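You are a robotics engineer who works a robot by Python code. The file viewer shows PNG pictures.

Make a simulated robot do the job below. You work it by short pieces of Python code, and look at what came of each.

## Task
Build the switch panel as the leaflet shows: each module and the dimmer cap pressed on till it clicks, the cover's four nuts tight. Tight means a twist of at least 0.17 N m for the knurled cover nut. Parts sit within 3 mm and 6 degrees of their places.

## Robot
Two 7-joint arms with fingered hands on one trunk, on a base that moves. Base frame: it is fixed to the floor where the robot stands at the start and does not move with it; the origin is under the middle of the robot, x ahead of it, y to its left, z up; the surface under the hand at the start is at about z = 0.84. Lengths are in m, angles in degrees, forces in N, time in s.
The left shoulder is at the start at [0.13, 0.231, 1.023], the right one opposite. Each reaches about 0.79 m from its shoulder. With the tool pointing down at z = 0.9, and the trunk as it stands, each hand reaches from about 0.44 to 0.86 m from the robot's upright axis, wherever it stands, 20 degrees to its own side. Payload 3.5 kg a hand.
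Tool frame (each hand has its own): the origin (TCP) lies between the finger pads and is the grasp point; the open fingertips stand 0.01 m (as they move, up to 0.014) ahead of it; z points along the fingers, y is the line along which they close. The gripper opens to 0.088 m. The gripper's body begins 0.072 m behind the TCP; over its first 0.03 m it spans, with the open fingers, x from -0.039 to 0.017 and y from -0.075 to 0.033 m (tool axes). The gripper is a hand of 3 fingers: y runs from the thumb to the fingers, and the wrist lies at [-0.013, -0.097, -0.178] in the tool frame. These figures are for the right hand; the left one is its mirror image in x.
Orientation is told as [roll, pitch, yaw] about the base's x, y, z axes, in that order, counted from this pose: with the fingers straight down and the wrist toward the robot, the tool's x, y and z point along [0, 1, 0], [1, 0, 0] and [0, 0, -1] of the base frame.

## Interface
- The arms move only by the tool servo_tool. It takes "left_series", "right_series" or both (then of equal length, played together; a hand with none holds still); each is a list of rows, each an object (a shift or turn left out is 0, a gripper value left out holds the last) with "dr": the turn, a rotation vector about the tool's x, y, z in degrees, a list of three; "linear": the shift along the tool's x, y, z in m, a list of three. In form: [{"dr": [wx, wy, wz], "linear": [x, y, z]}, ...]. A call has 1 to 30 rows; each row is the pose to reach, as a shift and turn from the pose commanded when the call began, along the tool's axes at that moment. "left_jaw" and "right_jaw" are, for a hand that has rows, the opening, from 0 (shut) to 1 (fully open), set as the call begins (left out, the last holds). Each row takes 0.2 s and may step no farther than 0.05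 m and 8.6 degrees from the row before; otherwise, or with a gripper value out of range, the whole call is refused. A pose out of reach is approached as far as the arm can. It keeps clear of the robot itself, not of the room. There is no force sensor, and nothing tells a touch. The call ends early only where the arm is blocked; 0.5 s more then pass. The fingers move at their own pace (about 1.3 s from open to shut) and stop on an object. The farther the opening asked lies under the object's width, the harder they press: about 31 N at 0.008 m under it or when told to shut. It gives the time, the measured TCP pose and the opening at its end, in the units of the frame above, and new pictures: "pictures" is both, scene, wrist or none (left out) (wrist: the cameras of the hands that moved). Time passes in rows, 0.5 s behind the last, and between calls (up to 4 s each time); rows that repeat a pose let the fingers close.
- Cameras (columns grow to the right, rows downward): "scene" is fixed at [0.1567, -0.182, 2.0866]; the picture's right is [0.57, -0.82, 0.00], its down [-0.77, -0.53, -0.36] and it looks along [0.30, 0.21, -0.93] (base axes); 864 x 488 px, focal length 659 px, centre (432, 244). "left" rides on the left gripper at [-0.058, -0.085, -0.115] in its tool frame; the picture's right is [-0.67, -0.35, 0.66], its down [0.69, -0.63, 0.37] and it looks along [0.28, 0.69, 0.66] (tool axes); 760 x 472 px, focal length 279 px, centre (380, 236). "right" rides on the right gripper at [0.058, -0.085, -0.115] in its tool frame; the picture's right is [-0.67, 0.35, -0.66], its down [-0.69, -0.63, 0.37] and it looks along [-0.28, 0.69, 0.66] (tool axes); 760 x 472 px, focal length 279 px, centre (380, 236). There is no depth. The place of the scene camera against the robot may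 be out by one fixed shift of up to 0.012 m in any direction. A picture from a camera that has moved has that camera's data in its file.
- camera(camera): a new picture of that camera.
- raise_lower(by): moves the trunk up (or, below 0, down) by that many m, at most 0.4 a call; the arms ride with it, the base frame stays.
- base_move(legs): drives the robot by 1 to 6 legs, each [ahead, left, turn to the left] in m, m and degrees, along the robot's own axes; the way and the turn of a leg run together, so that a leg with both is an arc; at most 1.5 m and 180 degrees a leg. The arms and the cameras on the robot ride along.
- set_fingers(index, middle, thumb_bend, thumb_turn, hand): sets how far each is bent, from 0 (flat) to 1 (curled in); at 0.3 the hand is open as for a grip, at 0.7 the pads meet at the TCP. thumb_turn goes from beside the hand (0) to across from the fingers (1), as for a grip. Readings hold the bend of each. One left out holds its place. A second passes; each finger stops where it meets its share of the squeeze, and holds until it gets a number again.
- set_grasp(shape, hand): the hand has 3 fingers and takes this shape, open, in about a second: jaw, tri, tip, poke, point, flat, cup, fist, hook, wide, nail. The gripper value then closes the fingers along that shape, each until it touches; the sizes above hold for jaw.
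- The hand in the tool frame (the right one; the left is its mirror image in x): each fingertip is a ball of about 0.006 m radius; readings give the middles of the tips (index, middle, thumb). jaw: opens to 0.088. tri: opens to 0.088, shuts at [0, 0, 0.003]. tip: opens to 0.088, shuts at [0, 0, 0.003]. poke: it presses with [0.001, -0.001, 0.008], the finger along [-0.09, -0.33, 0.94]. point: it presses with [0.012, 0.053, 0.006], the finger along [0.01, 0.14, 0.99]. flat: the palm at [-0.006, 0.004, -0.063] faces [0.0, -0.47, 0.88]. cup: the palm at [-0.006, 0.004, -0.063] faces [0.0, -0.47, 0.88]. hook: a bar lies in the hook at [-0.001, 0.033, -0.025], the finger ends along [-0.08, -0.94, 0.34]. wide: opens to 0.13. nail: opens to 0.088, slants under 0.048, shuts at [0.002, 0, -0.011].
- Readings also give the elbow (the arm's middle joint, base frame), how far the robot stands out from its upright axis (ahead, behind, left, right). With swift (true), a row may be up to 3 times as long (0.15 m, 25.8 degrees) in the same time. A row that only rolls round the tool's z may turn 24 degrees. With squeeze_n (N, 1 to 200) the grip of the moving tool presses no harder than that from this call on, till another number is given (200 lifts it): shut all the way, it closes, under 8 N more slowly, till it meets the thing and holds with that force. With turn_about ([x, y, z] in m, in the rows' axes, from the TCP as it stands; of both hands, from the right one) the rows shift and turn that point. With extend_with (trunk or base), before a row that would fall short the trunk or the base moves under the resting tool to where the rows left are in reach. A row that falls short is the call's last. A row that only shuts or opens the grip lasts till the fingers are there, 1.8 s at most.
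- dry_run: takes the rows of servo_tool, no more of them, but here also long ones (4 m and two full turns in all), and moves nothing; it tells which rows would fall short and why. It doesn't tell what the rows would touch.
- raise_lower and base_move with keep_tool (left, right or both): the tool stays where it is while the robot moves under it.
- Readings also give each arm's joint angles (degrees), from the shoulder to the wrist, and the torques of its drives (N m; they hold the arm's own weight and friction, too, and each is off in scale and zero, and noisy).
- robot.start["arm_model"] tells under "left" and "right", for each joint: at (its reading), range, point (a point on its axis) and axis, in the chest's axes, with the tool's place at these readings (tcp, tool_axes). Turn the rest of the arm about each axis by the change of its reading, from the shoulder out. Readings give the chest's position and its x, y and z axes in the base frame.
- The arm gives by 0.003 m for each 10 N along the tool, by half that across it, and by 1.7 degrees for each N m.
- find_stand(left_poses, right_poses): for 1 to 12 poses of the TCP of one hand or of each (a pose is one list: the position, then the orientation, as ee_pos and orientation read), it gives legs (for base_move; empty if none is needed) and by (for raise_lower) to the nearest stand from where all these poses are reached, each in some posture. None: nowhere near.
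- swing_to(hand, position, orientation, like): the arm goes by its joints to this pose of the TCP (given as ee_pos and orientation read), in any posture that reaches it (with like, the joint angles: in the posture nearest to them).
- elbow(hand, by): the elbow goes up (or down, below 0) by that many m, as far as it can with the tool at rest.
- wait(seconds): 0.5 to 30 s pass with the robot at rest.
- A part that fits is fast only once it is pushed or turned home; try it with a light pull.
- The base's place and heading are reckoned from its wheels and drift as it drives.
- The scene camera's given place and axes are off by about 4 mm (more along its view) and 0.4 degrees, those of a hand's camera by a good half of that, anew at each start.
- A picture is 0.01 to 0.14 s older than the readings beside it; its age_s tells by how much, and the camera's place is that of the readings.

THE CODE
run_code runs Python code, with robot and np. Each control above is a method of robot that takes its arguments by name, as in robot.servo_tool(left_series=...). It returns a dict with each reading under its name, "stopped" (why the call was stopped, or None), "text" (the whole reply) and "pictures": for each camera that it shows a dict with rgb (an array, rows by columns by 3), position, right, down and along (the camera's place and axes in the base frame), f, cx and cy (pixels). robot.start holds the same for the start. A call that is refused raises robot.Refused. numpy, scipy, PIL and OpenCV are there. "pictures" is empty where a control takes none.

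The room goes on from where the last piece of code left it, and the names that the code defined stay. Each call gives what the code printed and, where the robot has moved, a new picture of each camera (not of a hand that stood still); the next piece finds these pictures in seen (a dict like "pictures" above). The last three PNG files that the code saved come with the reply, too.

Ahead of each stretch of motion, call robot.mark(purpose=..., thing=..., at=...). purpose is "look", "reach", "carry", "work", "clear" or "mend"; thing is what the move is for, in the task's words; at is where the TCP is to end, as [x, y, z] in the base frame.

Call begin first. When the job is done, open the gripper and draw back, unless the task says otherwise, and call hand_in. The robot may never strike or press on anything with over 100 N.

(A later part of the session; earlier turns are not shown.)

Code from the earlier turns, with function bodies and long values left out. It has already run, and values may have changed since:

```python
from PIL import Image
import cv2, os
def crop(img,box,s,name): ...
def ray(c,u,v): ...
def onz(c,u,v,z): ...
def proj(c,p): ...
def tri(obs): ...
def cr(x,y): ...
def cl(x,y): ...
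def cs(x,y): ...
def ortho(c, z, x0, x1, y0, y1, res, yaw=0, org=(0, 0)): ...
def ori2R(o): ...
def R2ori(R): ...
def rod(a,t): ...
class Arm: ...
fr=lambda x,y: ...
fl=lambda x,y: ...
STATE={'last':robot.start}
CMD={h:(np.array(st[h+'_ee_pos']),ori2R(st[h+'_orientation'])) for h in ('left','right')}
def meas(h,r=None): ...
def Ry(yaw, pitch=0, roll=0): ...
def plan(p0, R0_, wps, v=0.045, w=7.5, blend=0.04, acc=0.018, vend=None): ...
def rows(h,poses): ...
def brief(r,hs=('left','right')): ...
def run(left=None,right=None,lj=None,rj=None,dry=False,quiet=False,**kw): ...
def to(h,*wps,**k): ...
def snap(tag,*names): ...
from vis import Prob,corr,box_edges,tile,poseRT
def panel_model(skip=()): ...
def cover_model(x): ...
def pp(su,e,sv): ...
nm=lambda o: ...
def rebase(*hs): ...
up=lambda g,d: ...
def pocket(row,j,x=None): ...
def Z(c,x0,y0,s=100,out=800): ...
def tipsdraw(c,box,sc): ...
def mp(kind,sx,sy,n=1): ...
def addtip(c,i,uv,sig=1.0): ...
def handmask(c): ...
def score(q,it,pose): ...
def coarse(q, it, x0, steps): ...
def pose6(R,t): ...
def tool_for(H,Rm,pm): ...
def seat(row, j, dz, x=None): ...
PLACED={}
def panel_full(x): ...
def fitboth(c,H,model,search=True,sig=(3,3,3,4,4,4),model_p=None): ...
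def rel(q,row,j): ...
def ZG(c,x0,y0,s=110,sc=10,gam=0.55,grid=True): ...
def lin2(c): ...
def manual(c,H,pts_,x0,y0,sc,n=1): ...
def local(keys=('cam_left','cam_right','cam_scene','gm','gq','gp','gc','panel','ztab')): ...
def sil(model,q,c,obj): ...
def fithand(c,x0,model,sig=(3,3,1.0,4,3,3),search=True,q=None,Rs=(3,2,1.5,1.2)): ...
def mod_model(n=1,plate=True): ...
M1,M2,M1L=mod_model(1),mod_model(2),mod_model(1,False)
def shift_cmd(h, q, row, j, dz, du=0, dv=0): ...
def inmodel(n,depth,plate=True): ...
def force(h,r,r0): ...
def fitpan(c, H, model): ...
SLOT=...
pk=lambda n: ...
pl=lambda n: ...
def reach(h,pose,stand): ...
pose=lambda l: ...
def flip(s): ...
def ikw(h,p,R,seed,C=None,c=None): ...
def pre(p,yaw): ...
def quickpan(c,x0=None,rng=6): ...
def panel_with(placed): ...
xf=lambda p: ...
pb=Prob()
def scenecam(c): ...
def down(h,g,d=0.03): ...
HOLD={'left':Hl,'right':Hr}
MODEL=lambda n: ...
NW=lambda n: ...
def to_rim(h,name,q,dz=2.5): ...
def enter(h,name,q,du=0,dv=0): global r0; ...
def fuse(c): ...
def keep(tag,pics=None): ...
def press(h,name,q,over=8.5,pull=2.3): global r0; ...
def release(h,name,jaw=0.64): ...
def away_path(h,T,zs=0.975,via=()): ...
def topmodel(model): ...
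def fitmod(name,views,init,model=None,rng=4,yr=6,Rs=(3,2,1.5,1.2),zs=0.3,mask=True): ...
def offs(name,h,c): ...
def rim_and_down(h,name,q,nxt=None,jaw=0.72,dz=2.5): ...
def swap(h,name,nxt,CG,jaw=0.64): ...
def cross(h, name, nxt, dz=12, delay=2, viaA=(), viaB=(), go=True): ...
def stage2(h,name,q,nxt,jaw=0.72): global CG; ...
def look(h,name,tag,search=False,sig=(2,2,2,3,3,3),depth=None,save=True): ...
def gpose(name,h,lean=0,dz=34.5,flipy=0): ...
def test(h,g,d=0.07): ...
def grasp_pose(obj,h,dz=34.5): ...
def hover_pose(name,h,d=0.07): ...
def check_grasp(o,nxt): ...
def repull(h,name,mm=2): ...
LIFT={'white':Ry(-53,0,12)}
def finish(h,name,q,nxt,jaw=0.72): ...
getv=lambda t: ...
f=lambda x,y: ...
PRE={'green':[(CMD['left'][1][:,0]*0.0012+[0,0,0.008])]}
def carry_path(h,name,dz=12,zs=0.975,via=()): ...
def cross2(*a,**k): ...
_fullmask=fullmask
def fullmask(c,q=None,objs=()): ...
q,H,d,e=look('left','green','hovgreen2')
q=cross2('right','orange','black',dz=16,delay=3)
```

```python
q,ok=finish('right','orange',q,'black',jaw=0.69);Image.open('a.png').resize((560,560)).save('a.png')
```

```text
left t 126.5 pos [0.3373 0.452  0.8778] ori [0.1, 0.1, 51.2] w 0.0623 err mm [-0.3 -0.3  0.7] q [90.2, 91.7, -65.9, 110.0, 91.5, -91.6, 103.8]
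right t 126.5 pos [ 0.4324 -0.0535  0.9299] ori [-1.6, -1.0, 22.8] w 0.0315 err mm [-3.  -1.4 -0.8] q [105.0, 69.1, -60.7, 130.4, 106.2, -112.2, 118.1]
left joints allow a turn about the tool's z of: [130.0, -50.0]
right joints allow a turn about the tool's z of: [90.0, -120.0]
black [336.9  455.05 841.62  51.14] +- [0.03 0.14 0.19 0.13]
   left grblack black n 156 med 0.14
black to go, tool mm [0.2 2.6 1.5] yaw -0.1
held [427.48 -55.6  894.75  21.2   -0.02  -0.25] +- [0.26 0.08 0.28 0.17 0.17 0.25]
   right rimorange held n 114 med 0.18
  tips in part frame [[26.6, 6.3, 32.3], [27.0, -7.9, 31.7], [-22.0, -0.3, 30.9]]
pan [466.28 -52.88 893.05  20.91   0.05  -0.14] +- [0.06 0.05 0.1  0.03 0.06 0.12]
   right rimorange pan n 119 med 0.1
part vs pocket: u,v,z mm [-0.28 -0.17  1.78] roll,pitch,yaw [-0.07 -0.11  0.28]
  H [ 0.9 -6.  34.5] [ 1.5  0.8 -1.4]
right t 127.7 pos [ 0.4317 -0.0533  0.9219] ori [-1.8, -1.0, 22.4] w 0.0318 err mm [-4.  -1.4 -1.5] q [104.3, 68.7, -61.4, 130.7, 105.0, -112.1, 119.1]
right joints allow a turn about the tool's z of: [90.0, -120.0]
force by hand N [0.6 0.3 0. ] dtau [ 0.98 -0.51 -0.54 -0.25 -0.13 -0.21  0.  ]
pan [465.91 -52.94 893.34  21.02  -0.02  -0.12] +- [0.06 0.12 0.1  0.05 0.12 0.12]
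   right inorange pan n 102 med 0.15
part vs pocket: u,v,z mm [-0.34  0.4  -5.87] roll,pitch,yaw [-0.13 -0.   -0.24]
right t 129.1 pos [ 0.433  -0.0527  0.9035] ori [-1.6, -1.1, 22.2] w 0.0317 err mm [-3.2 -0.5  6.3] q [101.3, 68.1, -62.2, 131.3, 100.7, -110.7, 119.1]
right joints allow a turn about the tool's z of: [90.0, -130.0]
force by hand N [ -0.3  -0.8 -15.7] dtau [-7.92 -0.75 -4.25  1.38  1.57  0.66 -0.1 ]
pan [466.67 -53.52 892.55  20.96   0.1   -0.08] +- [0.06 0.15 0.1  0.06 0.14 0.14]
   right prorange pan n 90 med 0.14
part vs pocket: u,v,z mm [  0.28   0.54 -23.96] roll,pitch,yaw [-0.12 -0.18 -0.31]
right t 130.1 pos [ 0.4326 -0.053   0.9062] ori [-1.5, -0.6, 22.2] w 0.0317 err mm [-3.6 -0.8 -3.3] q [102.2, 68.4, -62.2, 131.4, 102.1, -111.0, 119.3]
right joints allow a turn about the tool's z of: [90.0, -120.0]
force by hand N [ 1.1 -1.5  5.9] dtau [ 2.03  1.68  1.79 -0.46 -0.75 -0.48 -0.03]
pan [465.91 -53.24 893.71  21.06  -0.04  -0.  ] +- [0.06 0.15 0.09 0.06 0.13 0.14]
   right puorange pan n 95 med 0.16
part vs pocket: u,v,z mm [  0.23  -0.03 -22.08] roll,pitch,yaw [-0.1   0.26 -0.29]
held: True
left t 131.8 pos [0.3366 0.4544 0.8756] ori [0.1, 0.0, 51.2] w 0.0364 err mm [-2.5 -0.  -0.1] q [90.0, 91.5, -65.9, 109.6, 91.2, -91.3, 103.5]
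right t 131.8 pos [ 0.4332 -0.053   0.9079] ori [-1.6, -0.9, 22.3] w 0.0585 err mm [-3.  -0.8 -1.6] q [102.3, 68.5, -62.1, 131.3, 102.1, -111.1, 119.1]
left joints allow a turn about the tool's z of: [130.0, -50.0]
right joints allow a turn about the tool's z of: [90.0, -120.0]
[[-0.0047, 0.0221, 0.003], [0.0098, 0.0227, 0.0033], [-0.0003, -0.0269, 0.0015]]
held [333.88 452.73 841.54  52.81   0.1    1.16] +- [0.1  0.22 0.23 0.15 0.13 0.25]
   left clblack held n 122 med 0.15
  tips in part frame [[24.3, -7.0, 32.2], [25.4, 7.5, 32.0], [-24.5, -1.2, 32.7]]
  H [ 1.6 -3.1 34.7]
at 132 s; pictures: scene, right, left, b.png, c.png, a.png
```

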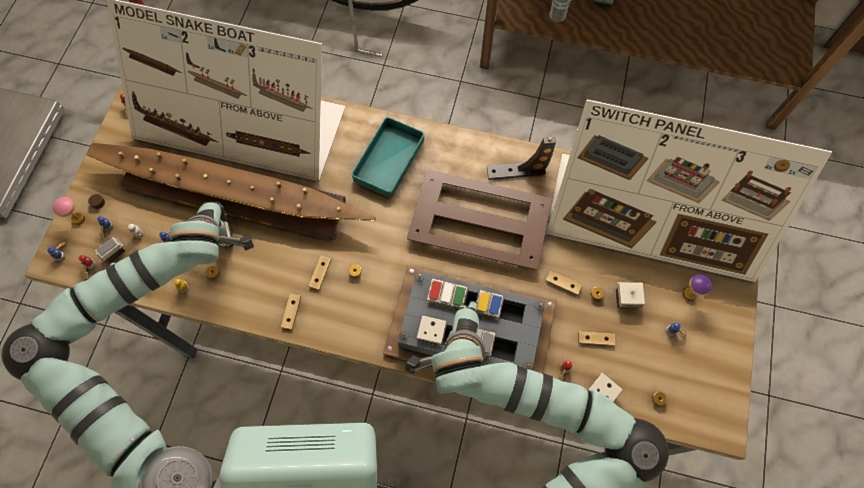

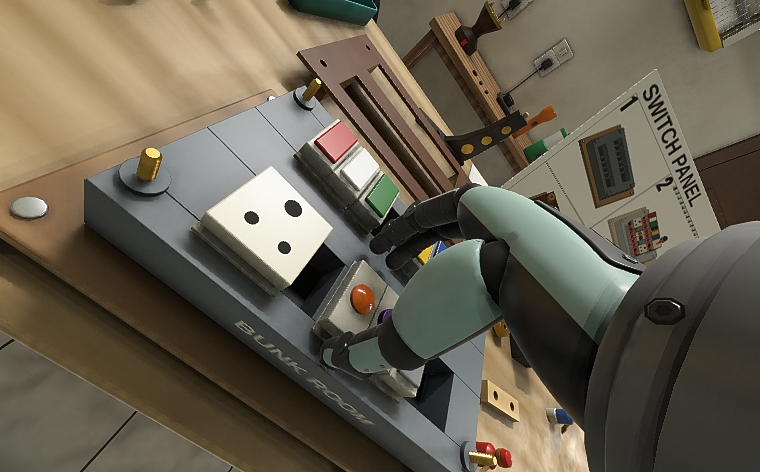

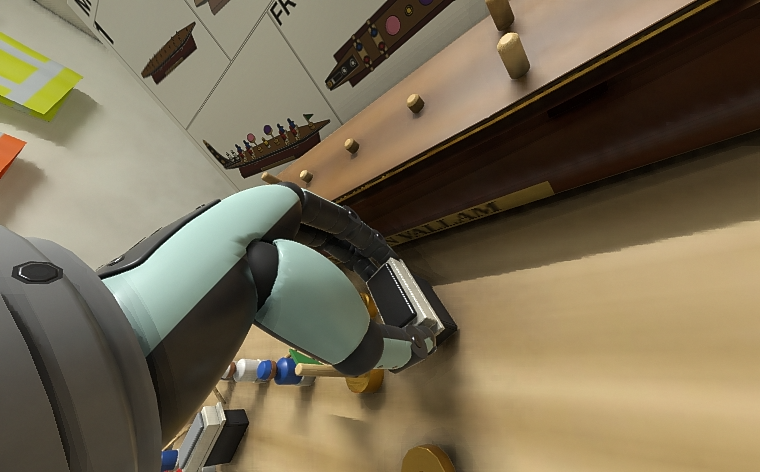

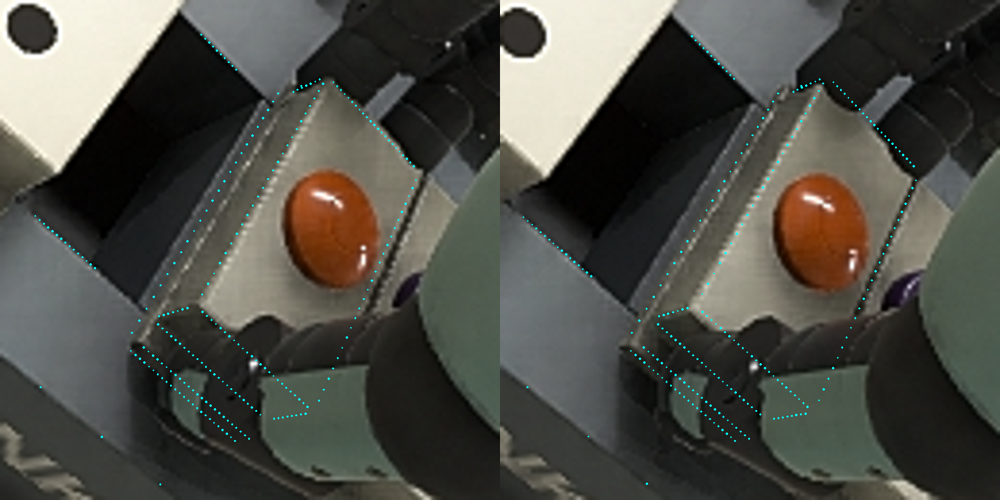

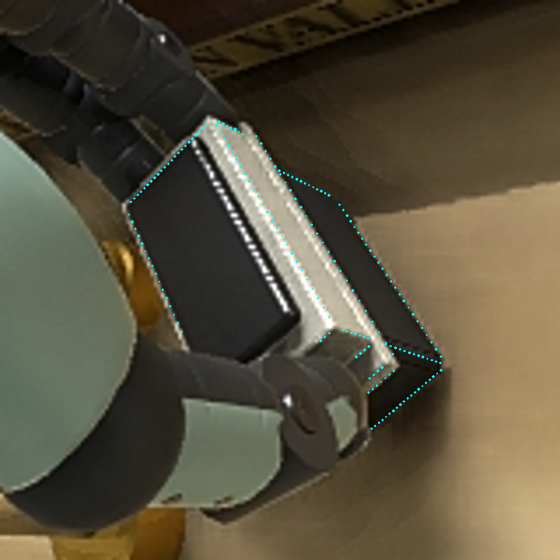

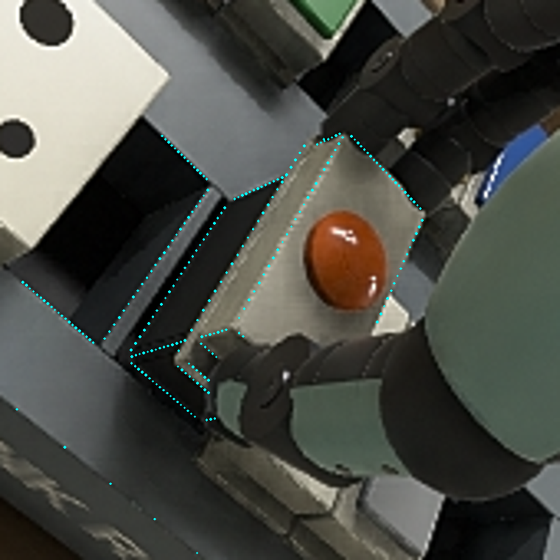

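```python
def placed_model(x):
    E=[];B=panel_full(x)[1]
    for (row,j),n in PLACED.items():
        c0=pocket(row,j,x)+[0,0,-x['gm'][2]];e,_,_=mod_model(n)(x)
        keep_=[16,17,18,19,12,13]+([14] if (row,j+1) not in PLACED else [])+([15] if (row,j-1) not in PLACED else [])
        E+=[np.array(e[i])+c0 for i in keep_]
    return E,B,None
def hullmask(c,boxes):
    m2=np.zeros(c['rgb'].shape[:2],np.uint8);cc=pb.cam(c)
    for b_ in boxes:
        W=pb.world('panel',[[x,y,z] for x in b_[0] for y in b_[1] for z in b_[2]])
        cv2.fillConvexPoly(m2,cv2.convexHull(np.clip(proj(cc,W),-2000,2000).astype(np.int32)),1)
    return cv2.dilate(m2,np.ones((7,7),np.uint8))>0
def addpan(q,c,objs,Rs=(4,3,2,1.2)):
    it=q.items;q.items=[];q.var('pan',np.r_[pb.x['panel'],0.05,0.05],[1,1,1,0.15,0.12,0.12])
    q.add(c,'pan',panel_full,mask=fullmask(c,q,objs));q.add(c,'pan',placed_model,mask=_fullmask(c,q,objs),w=0.7)
    q.fit(['pan'],Rs);q.report(['pan']);q.items+=it
for tag,h in (('hovorange','right'),('hovgreen2','left')):
    c=getv(tag);sv=dict(PLACED);PLACED.pop((-1,2))
    if h=='left': PLACED.pop((1,2))
    q_=local();q_.var('held',pose6(c['tcp'][1],c['tcp'][0])*0+np.r_[(c['tcp'][0]-[0,0,0.034])*1e3,21,0,0]);addpan(q_,c,[('held',M1)])
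    if h=='right': q_.draw(c,(90,110,460,440),2.6).save('a.png')
    PLACED.clear();PLACED.update(sv)
CUR={}
_handmask=handmask
def fitboth(c,H,model,search=True,sig=(3,3,3,4,4,4),model_p=None):
    global handmask
    p,Rt=c['tcp'];x0=pose6(Rt@H[0],p+Rt@H[1]);row,j=CUR['slot'];nb=(row,j+(1 if c['name']=='left' else -1))
    if nb in PLACED:
        ex=hullmask(c,panel_with({nb:PLACED[nb]})(pb.x)[1]);handmask=lambda c_:_handmask(c_)|ex
    try: q,H2=fithand(c,x0,model,sig,search)
    finally: handmask=_handmask
    addpan(q,c,[('held',model)]);return q,H2
def fitpan(c,H,model):
    p,Rt=c['tcp'];q=local();q.var('held',pose6(Rt@H[0],p+Rt@H[1]));addpan(q,c,[('held',model)]);q.add(c,'held',model);return q
_look=look
def look(h,name,*a,**k):
    CUR['slot']=SLOT[name];return _look(h,name,*a,**k)
```

```text
pan [466.61 -53.65 893.13  21.08   0.12  -0.08] +- [0.05 0.04 0.08 0.03 0.05 0.07]
   right hovorange pan n 147 med 0.12
   right hovorange pan n 323 med 0.32
pan [467.12 -52.81 893.94  20.96   0.15   0.35] +- [0.02 0.02 0.06 0.02 0.04 0.06]
   left hovgreen2 pan n 250 med 0.2
   left hovgreen2 pan n 404 med 0.42
at 132 s; pictures: a.png
```

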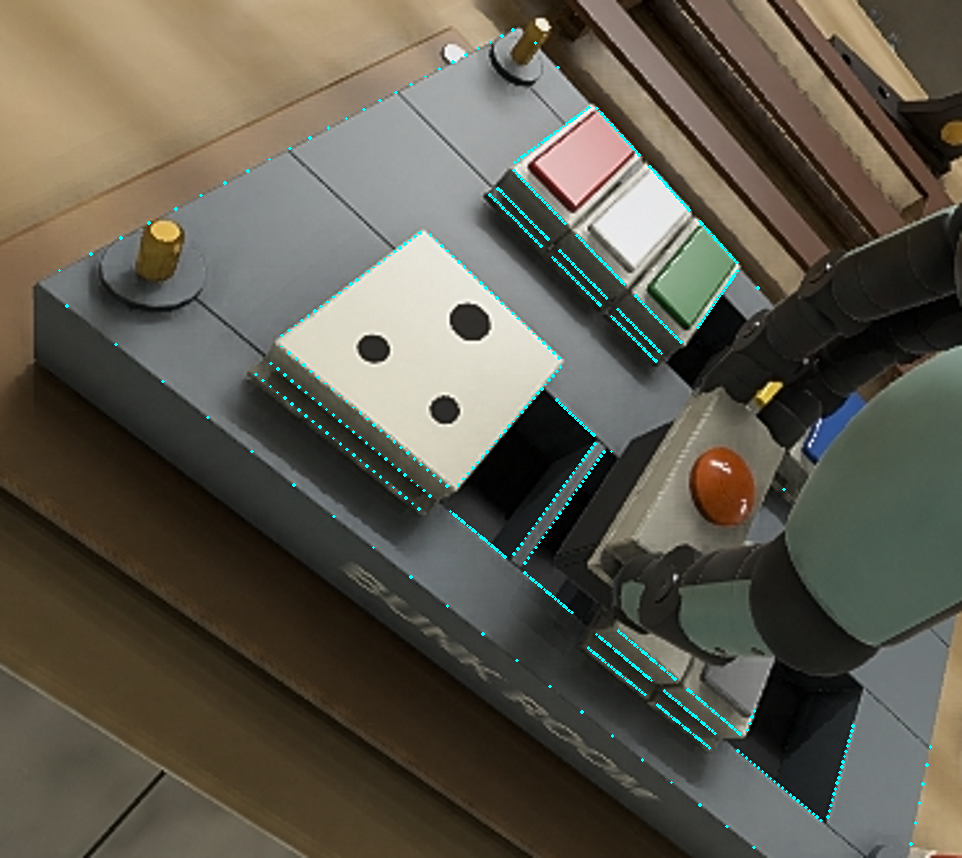

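```python
q=cross2('left','black','socketR',dz=20,delay=1)
```

```text
19 rows; every row is in reach
left fingertips at the last pose, as now bent (base frame): [[0.524, -0.026, 0.947], [0.52, -0.012, 0.947], [0.476, -0.038, 0.946]]
right fingertips at the last pose, as now bent (base frame): [[0.54, -0.314, 0.943], [0.539, -0.329, 0.944], [0.471, -0.313, 0.944]]
left t 136.8 pos [ 0.5013 -0.0283  0.9501] ori [-0.1, -1.5, 19.6] w 0.032 err mm [1.2 1.4 1.7] q [123.5, 19.4, -70.3, 76.0, 100.1, -111.1, 117.3]
right t 136.8 pos [ 0.5063 -0.3161  0.9466] ori [-0.1, 0.0, -5.5] w 0.0585 err mm [ 1.7  0.6 -0.5] q [91.5, 117.2, -58.1, 127.5, 107.1, -88.1, 92.4]
left joints allow a turn about the tool's z of: [120.0, -30.0]
right joints allow a turn about the tool's z of: [50.0, -90.0]
held [496.62 -30.01 917.12  20.22  -1.9    0.78] +- [0.15 0.15 0.25 0.13 0.13 0.2 ]
   left hovblack held n 126 med 0.17
  tips in part frame [[25.2, -7.1, 30.3], [25.5, 8.7, 30.0], [-22.9, -0.7, 30.1]]
pan [465.73 -53.3  893.74  21.11   0.2    0.2 ] +- [0.02 0.03 0.06 0.02 0.04 0.06]
   left hovblack pan n 155 med 0.12
   left hovblack pan n 414 med 0.29
part vs pocket: u,v,z mm [ 0.2  -0.8  23.47] roll,pitch,yaw [-2.09  0.58 -0.9 ]
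  H [-0.4 -5.1 32.5] [-1.9  2.2  0.5]
socketR [ 503.34 -318.09  842.43   -6.47] +- [0.07 0.06 0.2  0.1 ]
   right hvsocketR socketR n 182 med 0.11
at 137 s; pictures: scene, right, left, a.png, c.png
```

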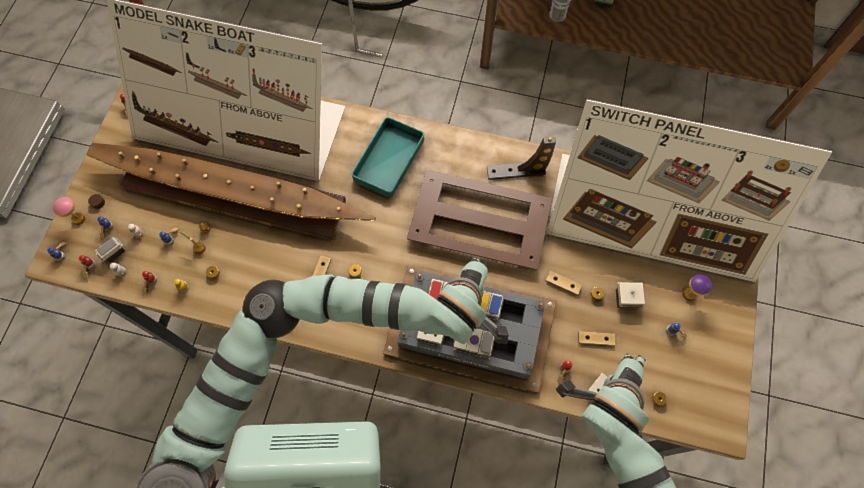

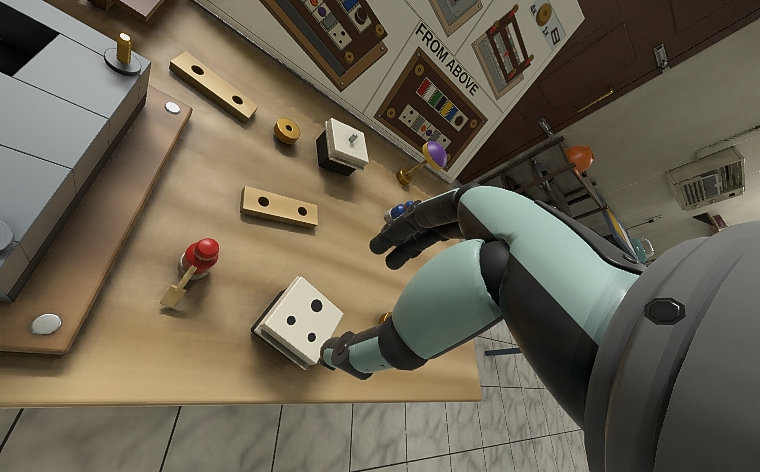

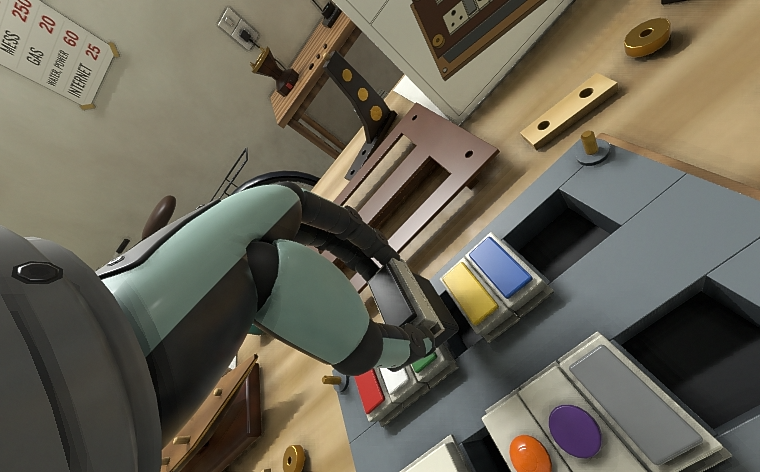

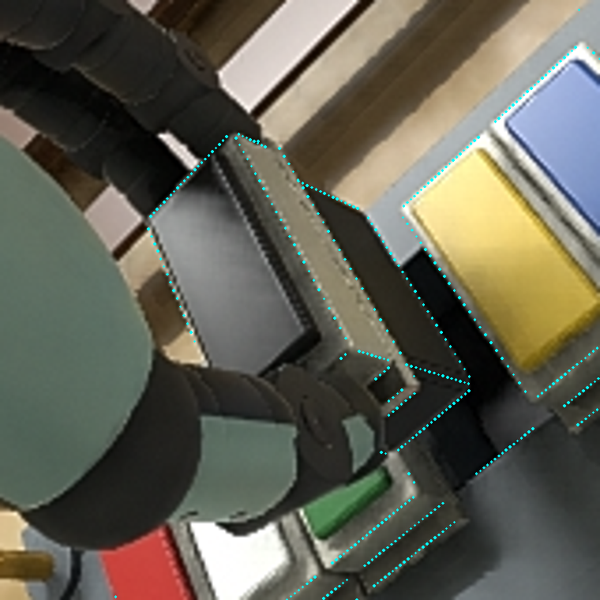

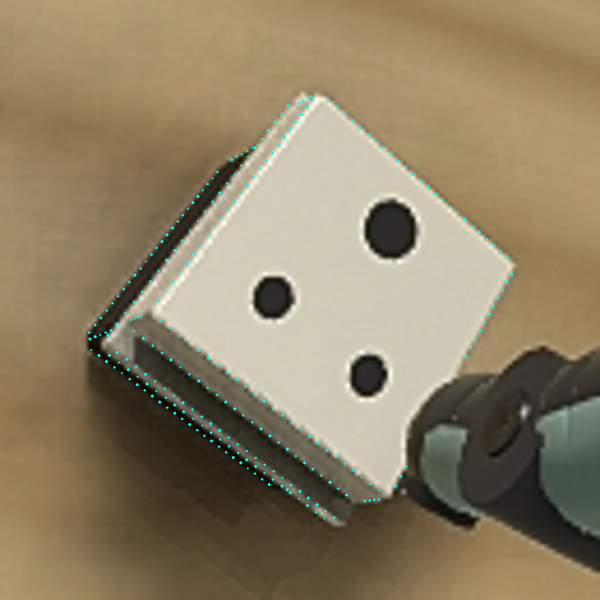

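```python
import inspect
q,ok=finish('left','black',q,'socketR')
```

```text
left t 138.7 pos [ 0.501  -0.0289  0.9275] ori [2.1, -1.7, 20.1] w 0.0321 err mm [1.3 1.3 0.1] q [122.6, 17.9, -72.4, 75.7, 99.0, -111.4, 118.3]
right t 138.7 pos [ 0.5034 -0.3175  0.8779] ori [0.0, 0.1, -6.2] w 0.0658 err mm [-1.1 -0.8  0.8] q [83.9, 116.8, -64.2, 132.3, 91.8, -77.0, 97.8]
left joints allow a turn about the tool's z of: [120.0, -20.0]
right joints allow a turn about the tool's z of: [50.0, -100.0]
socketR [ 503.53 -318.8   842.22   -6.56] +- [0.12 0.09 0.22 0.11]
   right grsocketR socketR n 177 med 0.13
socketR to go, tool mm [0.1 1.2 0.9] yaw -0.4
held [497.38 -30.27 895.07  21.01   0.18   0.39] +- [0.26 0.26 0.31 0.17 0.27 0.31]
   left rimblack held n 94 med 0.19
  tips in part frame [[25.1, -5.9, 29.4], [25.4, 8.7, 30.1], [-23.2, -0.2, 29.6]]
pan [467.02 -53.21 892.84  20.96   0.19   0.04] +- [0.03 0.02 0.08 0.02 0.04 0.07]
   left rimblack pan n 157 med 0.14
   left rimblack pan n 353 med 0.37
part vs pocket: u,v,z mm [-0.36 -0.91  2.22] roll,pitch,yaw [-0.01  0.35  0.05]
  H [-0.6 -4.9 32.7] [-1.8  2.1  1. ]
left t 139.8 pos [ 0.5002 -0.0286  0.9215] ori [2.3, -1.9, 19.9] w 0.0316 err mm [0.7 0.6 1.8] q [121.9, 18.1, -73.0, 76.9, 98.0, -111.0, 119.0]
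left joints allow a turn about the tool's z of: [120.0, -20.0]
force by hand N [ 1.   2.  -1.1] dtau [-0.83  1.48 -0.7  -0.24 -0.2  -0.23  0.01]
pan [467.37 -53.04 894.02  20.9    0.18   0.  ] +- [0.03 0.02 0.07 0.02 0.03 0.06]
   left inblack pan n 157 med 0.14
   left inblack pan n 354 med 0.37
part vs pocket: u,v,z mm [-0.77  0.42 -5.19] roll,pitch,yaw [ 0.18 -0.1  -0.01]
left t 141.3 pos [ 0.5003 -0.0287  0.9024] ori [2.1, -2.1, 20.0] w 0.0329 err mm [-0.   0.5  9.6] q [119.9, 17.3, -73.9, 76.9, 95.4, -109.4, 119.1]
left joints allow a turn about the tool's z of: [120.0, -30.0]
force by hand N [  3.4  -1.1 -24.6] dtau [-11.13  -5.32  -7.43   1.07   1.72   0.7   -0.15]
pan [467.43 -52.49 893.42  21.05   0.22  -0.1 ] +- [0.03 0.02 0.07 0.02 0.03 0.06]
   left prblack pan n 151 med 0.15
   left prblack pan n 308 med 0.35
part vs pocket: u,v,z mm [ -0.57  -0.35 -22.99] roll,pitch,yaw [ 0.04 -0.1   0.05]
left t 142.2 pos [ 0.5017 -0.0294  0.904 ] ori [2.1, -1.8, 20.0] w 0.0323 err mm [ 1.4 -0.2 -1.1] q [120.4, 17.6, -73.8, 77.3, 96.4, -110.0, 119.4]
left joints allow a turn about the tool's z of: [120.0, -30.0]
force by hand N [-0.7  1.1  7. ] dtau [ 3.54  1.75  1.58 -0.82 -0.57 -0.41  0.  ]
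pan [467.35 -53.53 892.98  21.01   0.21  -0.1 ] +- [0.03 0.02 0.07 0.02 0.03 0.06]
   left publack pan n 159 med 0.19
   left publack pan n 311 med 0.41
part vs pocket: u,v,z mm [ -0.63  -0.24 -22.04] roll,pitch,yaw [0.16 0.39 0.03]
held: True
left t 143.9 pos [ 0.5012 -0.0292  0.907 ] ori [2.2, -2.0, 20.1] w 0.0572 err mm [ 0.9 -0.   1.9] q [120.5, 17.6, -73.9, 77.2, 96.2, -110.0, 119.4]
right t 143.9 pos [ 0.5048 -0.3173  0.8779] ori [0.1, 0.2, -6.6] w 0.0379 err mm [-0.9 -0.5  1.7] q [83.7, 116.3, -64.1, 131.9, 91.8, -77.5, 98.4]
left joints allow a turn about the tool's z of: [120.0, -30.0]
right joints allow a turn about the tool's z of: [50.0, -100.0]
[[0.0054, 0.0226, 0.0035], [-0.0091, 0.0217, 0.0045], [-0.0001, -0.031, 0.0031]]
held [ 498.64 -317.82  842.52   -7.87    0.17   -0.09] +- [0.19 0.1  0.22 0.13 0.12 0.18]
   right clsocketR held n 152 med 0.11
  tips in part frame [[28.9, 7.1, 31.1], [28.2, -7.4, 30.2], [-24.6, 0.6, 31.9]]
  H [-1.1 -6.2 34.8]
at 144 s; pictures: scene, right, left, a.png, b.png, c.png
```

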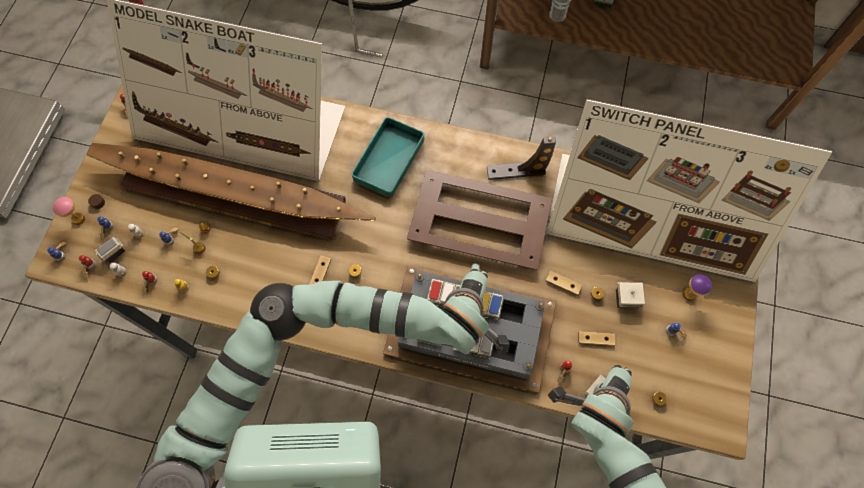

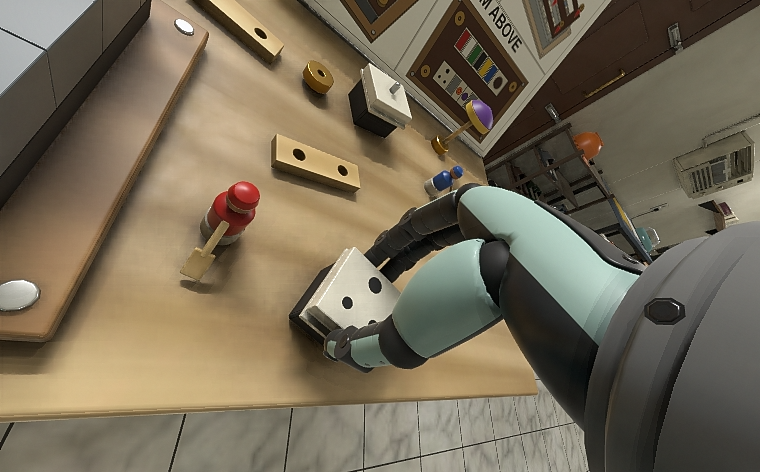

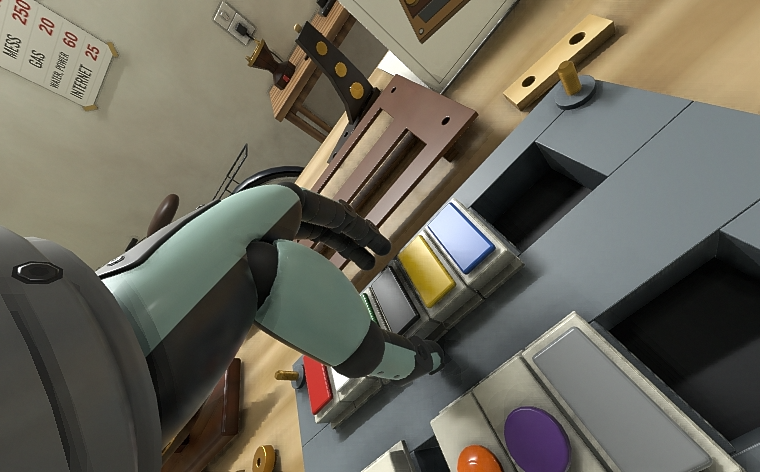

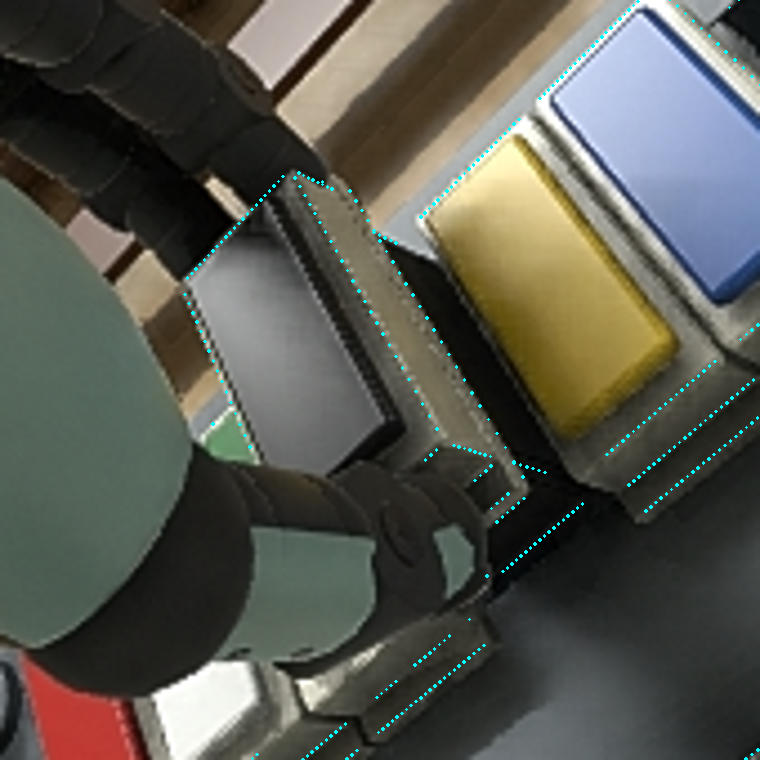

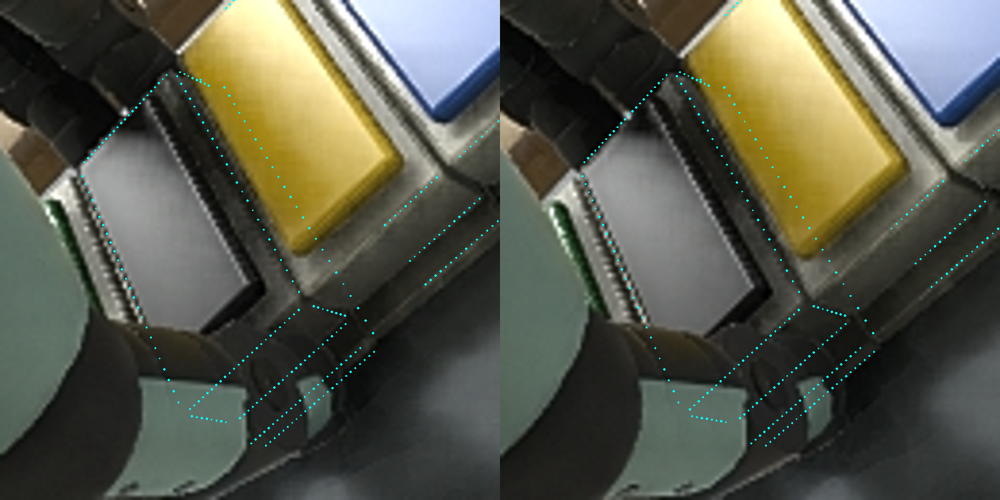

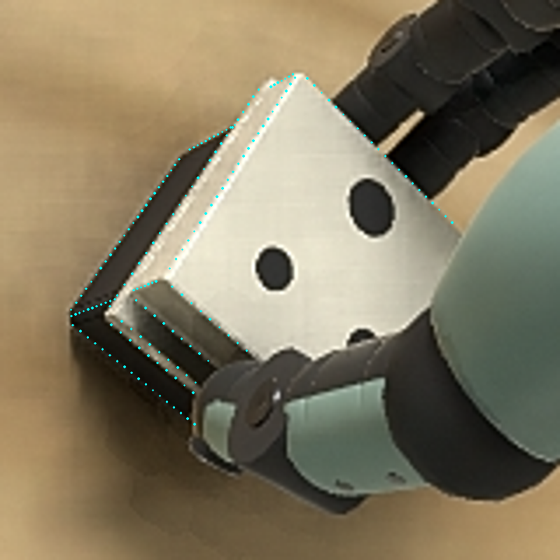

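```python
q=cross2('right','socketR','gray2',dz=20,delay=2)
```

```text
21 rows; every row is in reach
left fingertips at the last pose, as now bent (base frame): [[0.215, 0.6, 0.939], [0.217, 0.614, 0.938], [0.148, 0.618, 0.939]]
right fingertips at the last pose, as now bent (base frame): [[0.482, -0.114, 0.943], [0.487, -0.127, 0.943], [0.435, -0.138, 0.944]]
left t 149.2 pos [0.1813 0.6106 0.9417] ori [-0.3, 0.0, -10.2] w 0.057 err mm [-1.3 -0.5 -5.4] q [65.4, 113.2, -53.3, 70.2, 164.3, -81.1, -32.2]
right t 149.2 pos [ 0.4644 -0.1273  0.9463] ori [-0.2, 0.1, 21.8] w 0.031 err mm [ 1.7 -0.3 -2.1] q [98.6, 85.8, -54.2, 130.1, 107.8, -100.8, 99.9]
left joints allow a turn about the tool's z of: [0.0, -170.0]
right joints allow a turn about the tool's z of: [90.0, -100.0]
held [ 457.98 -130.24  911.83   18.83    0.58    1.37] +- [0.15 0.06 0.24 0.12 0.12 0.13]
   right hovsocketR held n 154 med 0.18
  tips in part frame [[26.9, 6.4, 30.9], [25.9, -6.8, 30.5], [-21.7, 0.6, 31.2]]
pan [466.62 -53.77 892.68  21.06  -0.08  -0.02] +- [0.04 0.05 0.07 0.03 0.04 0.05]
   right hovsocketR pan n 93 med 0.19
   right hovsocketR pan n 609 med 0.3
part vs pocket: u,v,z mm [ 1.39  0.59 19.06] roll,pitch,yaw [ 0.66  1.39 -2.23]
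  H [-0.3 -6.6 34.2] [ 0.8  1.2 -3. ]
gray2 [183.36 613.87 842.8  -10.82] +- [0.13 0.08 0.27 0.23]
   left hvgray2 gray2 n 92 med 0.19
at 149 s; pictures: scene, right, left, a.png, c.png
```

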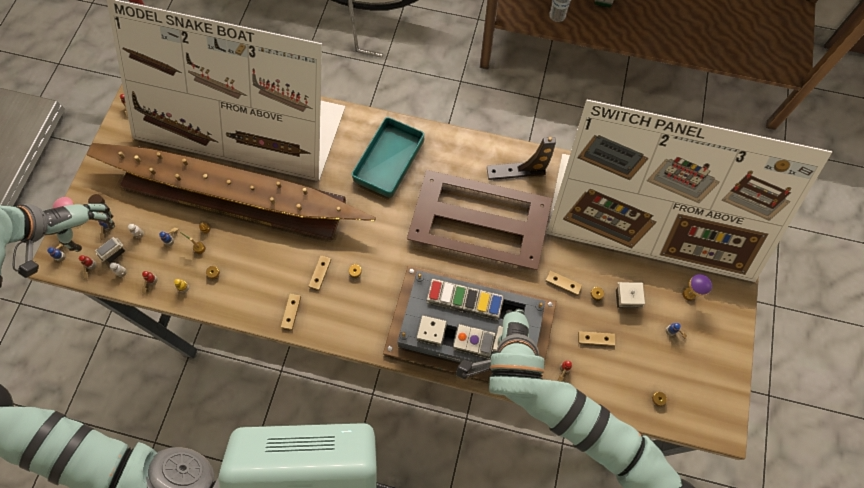

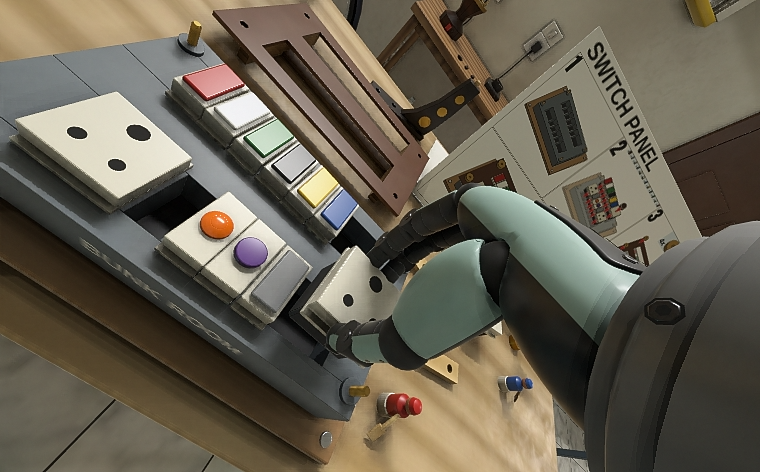

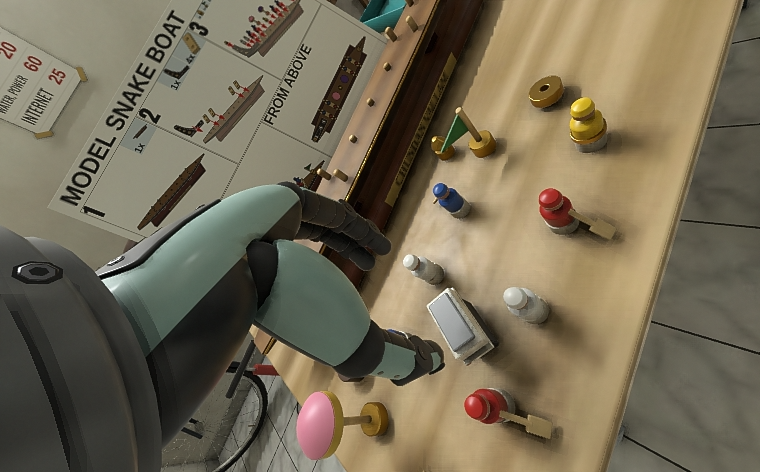

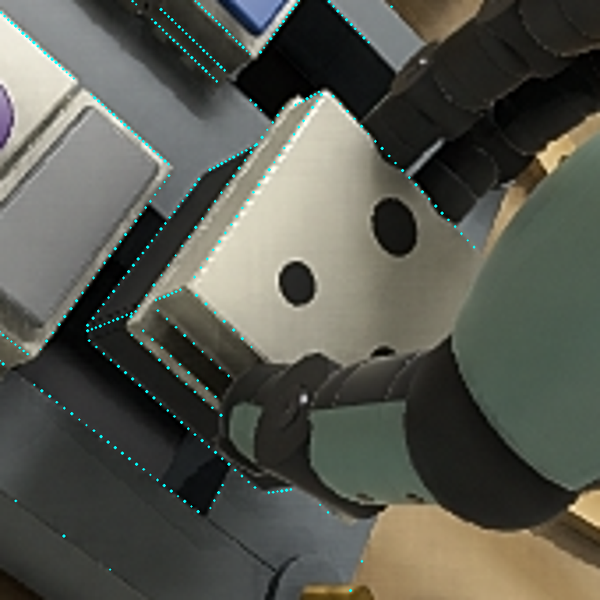

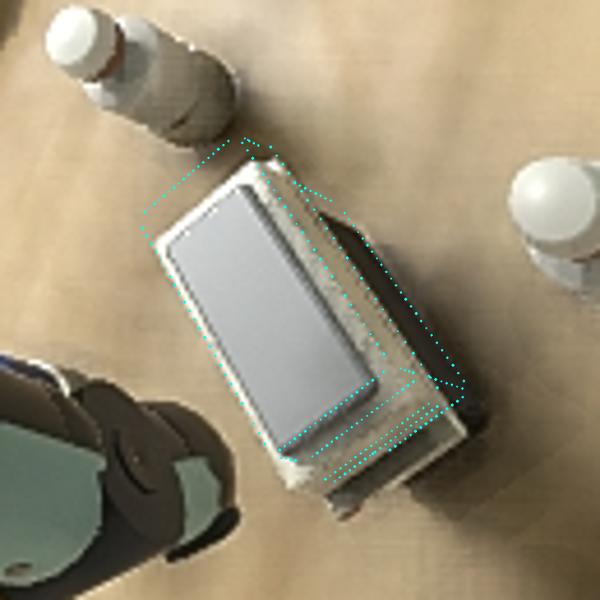

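```python
r=robot.camera(camera='left');print(r['text'][:1500])
print(CMD['left'][0])
print(robot.start['arm_model']['left'])
```

```text
taken
[0.1826 0.6111 0.9471]
{'at': [132.41, 90.23, -52.5, 119.13, 153.94, -133.4, 112.18], 'range': [[-66.0, 170.0], [-23.0, 147.0], [-147.0, 147.0], [2.0, 144.0], [-164.0, 164.0], [-164.0, 164.0], [-172.0, 172.0]], 'point': [[0.0358, 0.1726, 0.0003], [0.0504, 0.2301, 0.0323], [0.0697, 0.3074, 0.0749], [0.1189, 0.4731, 0.1989], [0.1285, 0.4091, 0.2697], [0.1332, 0.2423, 0.3694], [0.179, 0.2423, 0.3389]], 'axis': [[0.0013, -0.9552, -0.2959], [-0.6772, -0.2186, 0.7026], [-0.2134, -0.8555, -0.4718], [0.9659, -0.1124, -0.2332], [-0.0241, 0.858, -0.5131], [-0.8615, 0.3259, -0.3895], [-0.8317, -0.0003, 0.5552]], 'slides': [False, False, False, False, False, False, False], 'tcp': [0.2834, 0.2296, 0.2336], 'tool_axes': [[-0.0008, 1.0, -0.0007], [0.944, 0.001, 0.3301], [0.3301, -0.0004, -0.9439]]}
at 149 s; pictures: none, as the robot has not moved
```

```python
c=snap('hvgray2b','left')['left']
qs=fitmod('gray2',[c],[179,615,-10],M1,rng=10,yr=6);qs.around(c,'gray2',130,700).save('c.png')
print(meas('left'))
rebase('left')
g=grasp_pose('gray2','left');print(g[0],R2ori(g[1]))
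rr=run(left=down('left',g),dry=True)
r=STATE['last'];print(r['text'])
```

```text
gray2 [178.28 614.83 842.84 -10.97] +- [0.1  0.07 0.23 0.19]
   left hvgray2b gray2 n 132 med 0.18
(array([0.1813, 0.6106, 0.9417]), array([[ 0.1771,  0.9842, -0.0009],
       [ 0.9842, -0.1771, -0.0052],
       [-0.0052,  0.    , -1.    ]]))
[0.179  0.6132 0.8771] [  0.       0.     -10.9719]
6 rows; every row is in reach
left fingertips at the last pose, as now bent (base frame): [[0.213, 0.603, 0.875], [0.215, 0.616, 0.874], [0.146, 0.621, 0.874]]
t: 149.2
left_ee_pos: [0.1813, 0.6106, 0.9417]
left_orientation: [-0.3, 0.0, -10.2]
left_width: 0.057
left_shape: jaw
left_bend: [0.45, 0.44, 0.44, 0.99]
left_fingertips: [[-0.0047, 0.034, 0.0026], [0.0084, 0.0332, 0.0047], [0.0005, -0.0342, 0.0024]]
left_joint angles: [65.4, 113.2, -53.3, 70.2, 164.3, -81.1, -32.2]
left_joint torques: [6.9, 12.06, 7.63, -2.07, 0.26, 0.11, -0.01]
left_elbow: [-0.1169, 0.4362, 1.1028]
right_ee_pos: [0.4644, -0.1273, 0.9463]
right_orientation: [-0.2, 0.1, 21.8]
right_width: 0.031
right_shape: jaw
right_bend: [0.56, 0.57, 0.55, 1.0]
right_fingertips: [[0.0042, 0.0212, 0.0038], [-0.0089, 0.0195, 0.0044], [0.001, -0.0276, 0.0026]]
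right_joint angles: [98.6, 85.8, -54.2, 130.1, 107.8, -100.8, 99.9]
right_joint torques: [10.31, 2.47, 3.22, -2.37, -0.24, -0.02, -0.01]
right_elbow: [0.3521, -0.4633, 1.0803]
left joints allow a turn about the tool's z of: [0.0, -170.0]
right joints allow a turn about the tool's z of: [90.0, -100.0]
trunk travel left (down, up): [-0.1, 0.354]
robot x, y, heading: [-0.088, -0.1056, 20.5]
stands out: [0.561, 0.262, 0.695, 0.543]
chest position: [-0.0207, -0.082, 1.0105]
chest axes: [[0.8865, 0.3286, -0.3258], [-0.3479, 0.9375, -0.0008], [0.3052, 0.114, 0.9454]]
at 149 s; pictures: scene, c.png
```

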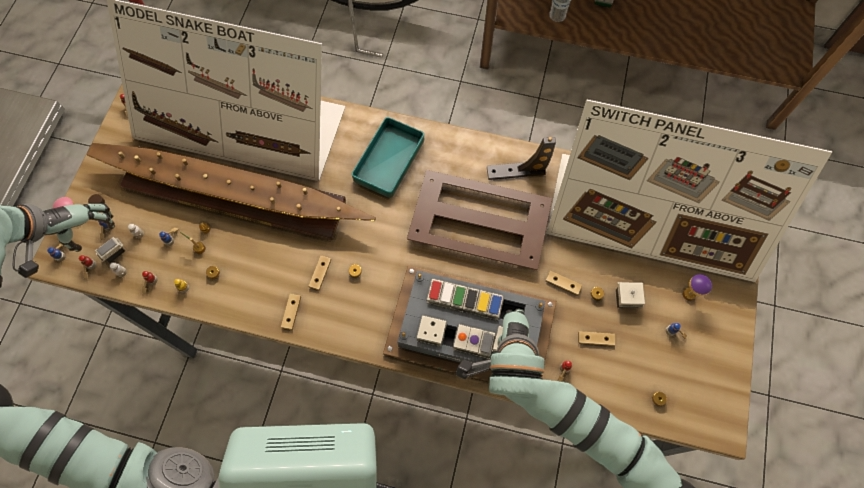

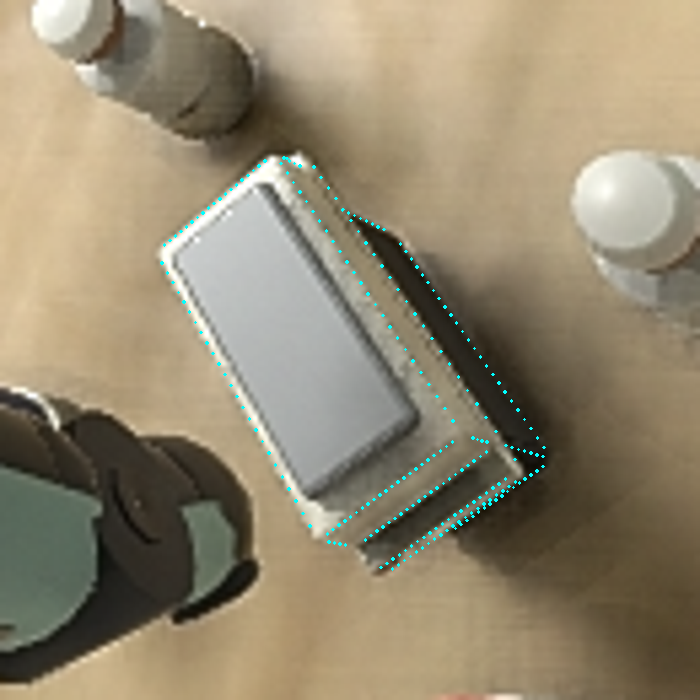

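```python
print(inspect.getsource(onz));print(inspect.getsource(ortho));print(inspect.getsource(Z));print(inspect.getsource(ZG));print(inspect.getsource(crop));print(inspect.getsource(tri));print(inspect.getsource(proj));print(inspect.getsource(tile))
cc=pb.cam(c)
print(type(cc), cc.keys())
im=Image.fromarray(c['rgb']).crop((280,200,620,472)).resize((1360,1088),Image.LANCZOS);im.save('a.png')
```

```text
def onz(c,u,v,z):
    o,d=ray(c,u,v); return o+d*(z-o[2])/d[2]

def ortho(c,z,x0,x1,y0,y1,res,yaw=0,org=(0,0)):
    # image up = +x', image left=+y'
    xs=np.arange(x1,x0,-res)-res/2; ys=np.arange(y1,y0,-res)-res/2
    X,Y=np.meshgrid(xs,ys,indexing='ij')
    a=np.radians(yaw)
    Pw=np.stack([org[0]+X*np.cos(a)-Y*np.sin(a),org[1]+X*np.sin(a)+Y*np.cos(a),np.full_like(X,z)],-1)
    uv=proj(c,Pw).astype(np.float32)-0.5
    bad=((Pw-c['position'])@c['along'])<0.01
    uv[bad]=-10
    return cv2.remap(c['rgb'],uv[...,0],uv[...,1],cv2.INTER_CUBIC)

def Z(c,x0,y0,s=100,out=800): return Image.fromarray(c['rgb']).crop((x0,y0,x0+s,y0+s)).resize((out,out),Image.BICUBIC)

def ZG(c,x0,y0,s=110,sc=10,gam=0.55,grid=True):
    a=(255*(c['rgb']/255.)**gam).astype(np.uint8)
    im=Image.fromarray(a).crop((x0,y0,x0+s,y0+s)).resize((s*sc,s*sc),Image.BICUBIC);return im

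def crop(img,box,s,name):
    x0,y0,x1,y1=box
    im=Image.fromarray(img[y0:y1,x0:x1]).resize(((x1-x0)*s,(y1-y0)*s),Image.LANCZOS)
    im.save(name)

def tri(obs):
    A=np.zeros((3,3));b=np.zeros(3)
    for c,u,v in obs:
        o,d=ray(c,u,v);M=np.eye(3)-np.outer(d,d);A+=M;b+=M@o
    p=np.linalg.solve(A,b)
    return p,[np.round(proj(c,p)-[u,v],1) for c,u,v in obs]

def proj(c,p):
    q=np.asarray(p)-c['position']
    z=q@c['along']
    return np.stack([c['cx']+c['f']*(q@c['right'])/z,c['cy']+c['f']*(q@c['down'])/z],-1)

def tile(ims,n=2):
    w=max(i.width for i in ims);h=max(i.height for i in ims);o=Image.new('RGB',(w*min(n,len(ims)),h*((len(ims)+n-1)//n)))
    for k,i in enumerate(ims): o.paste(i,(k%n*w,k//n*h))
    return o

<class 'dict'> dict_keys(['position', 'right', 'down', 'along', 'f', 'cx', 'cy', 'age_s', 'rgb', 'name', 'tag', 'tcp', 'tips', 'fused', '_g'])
at 149 s; pictures: a.png
```

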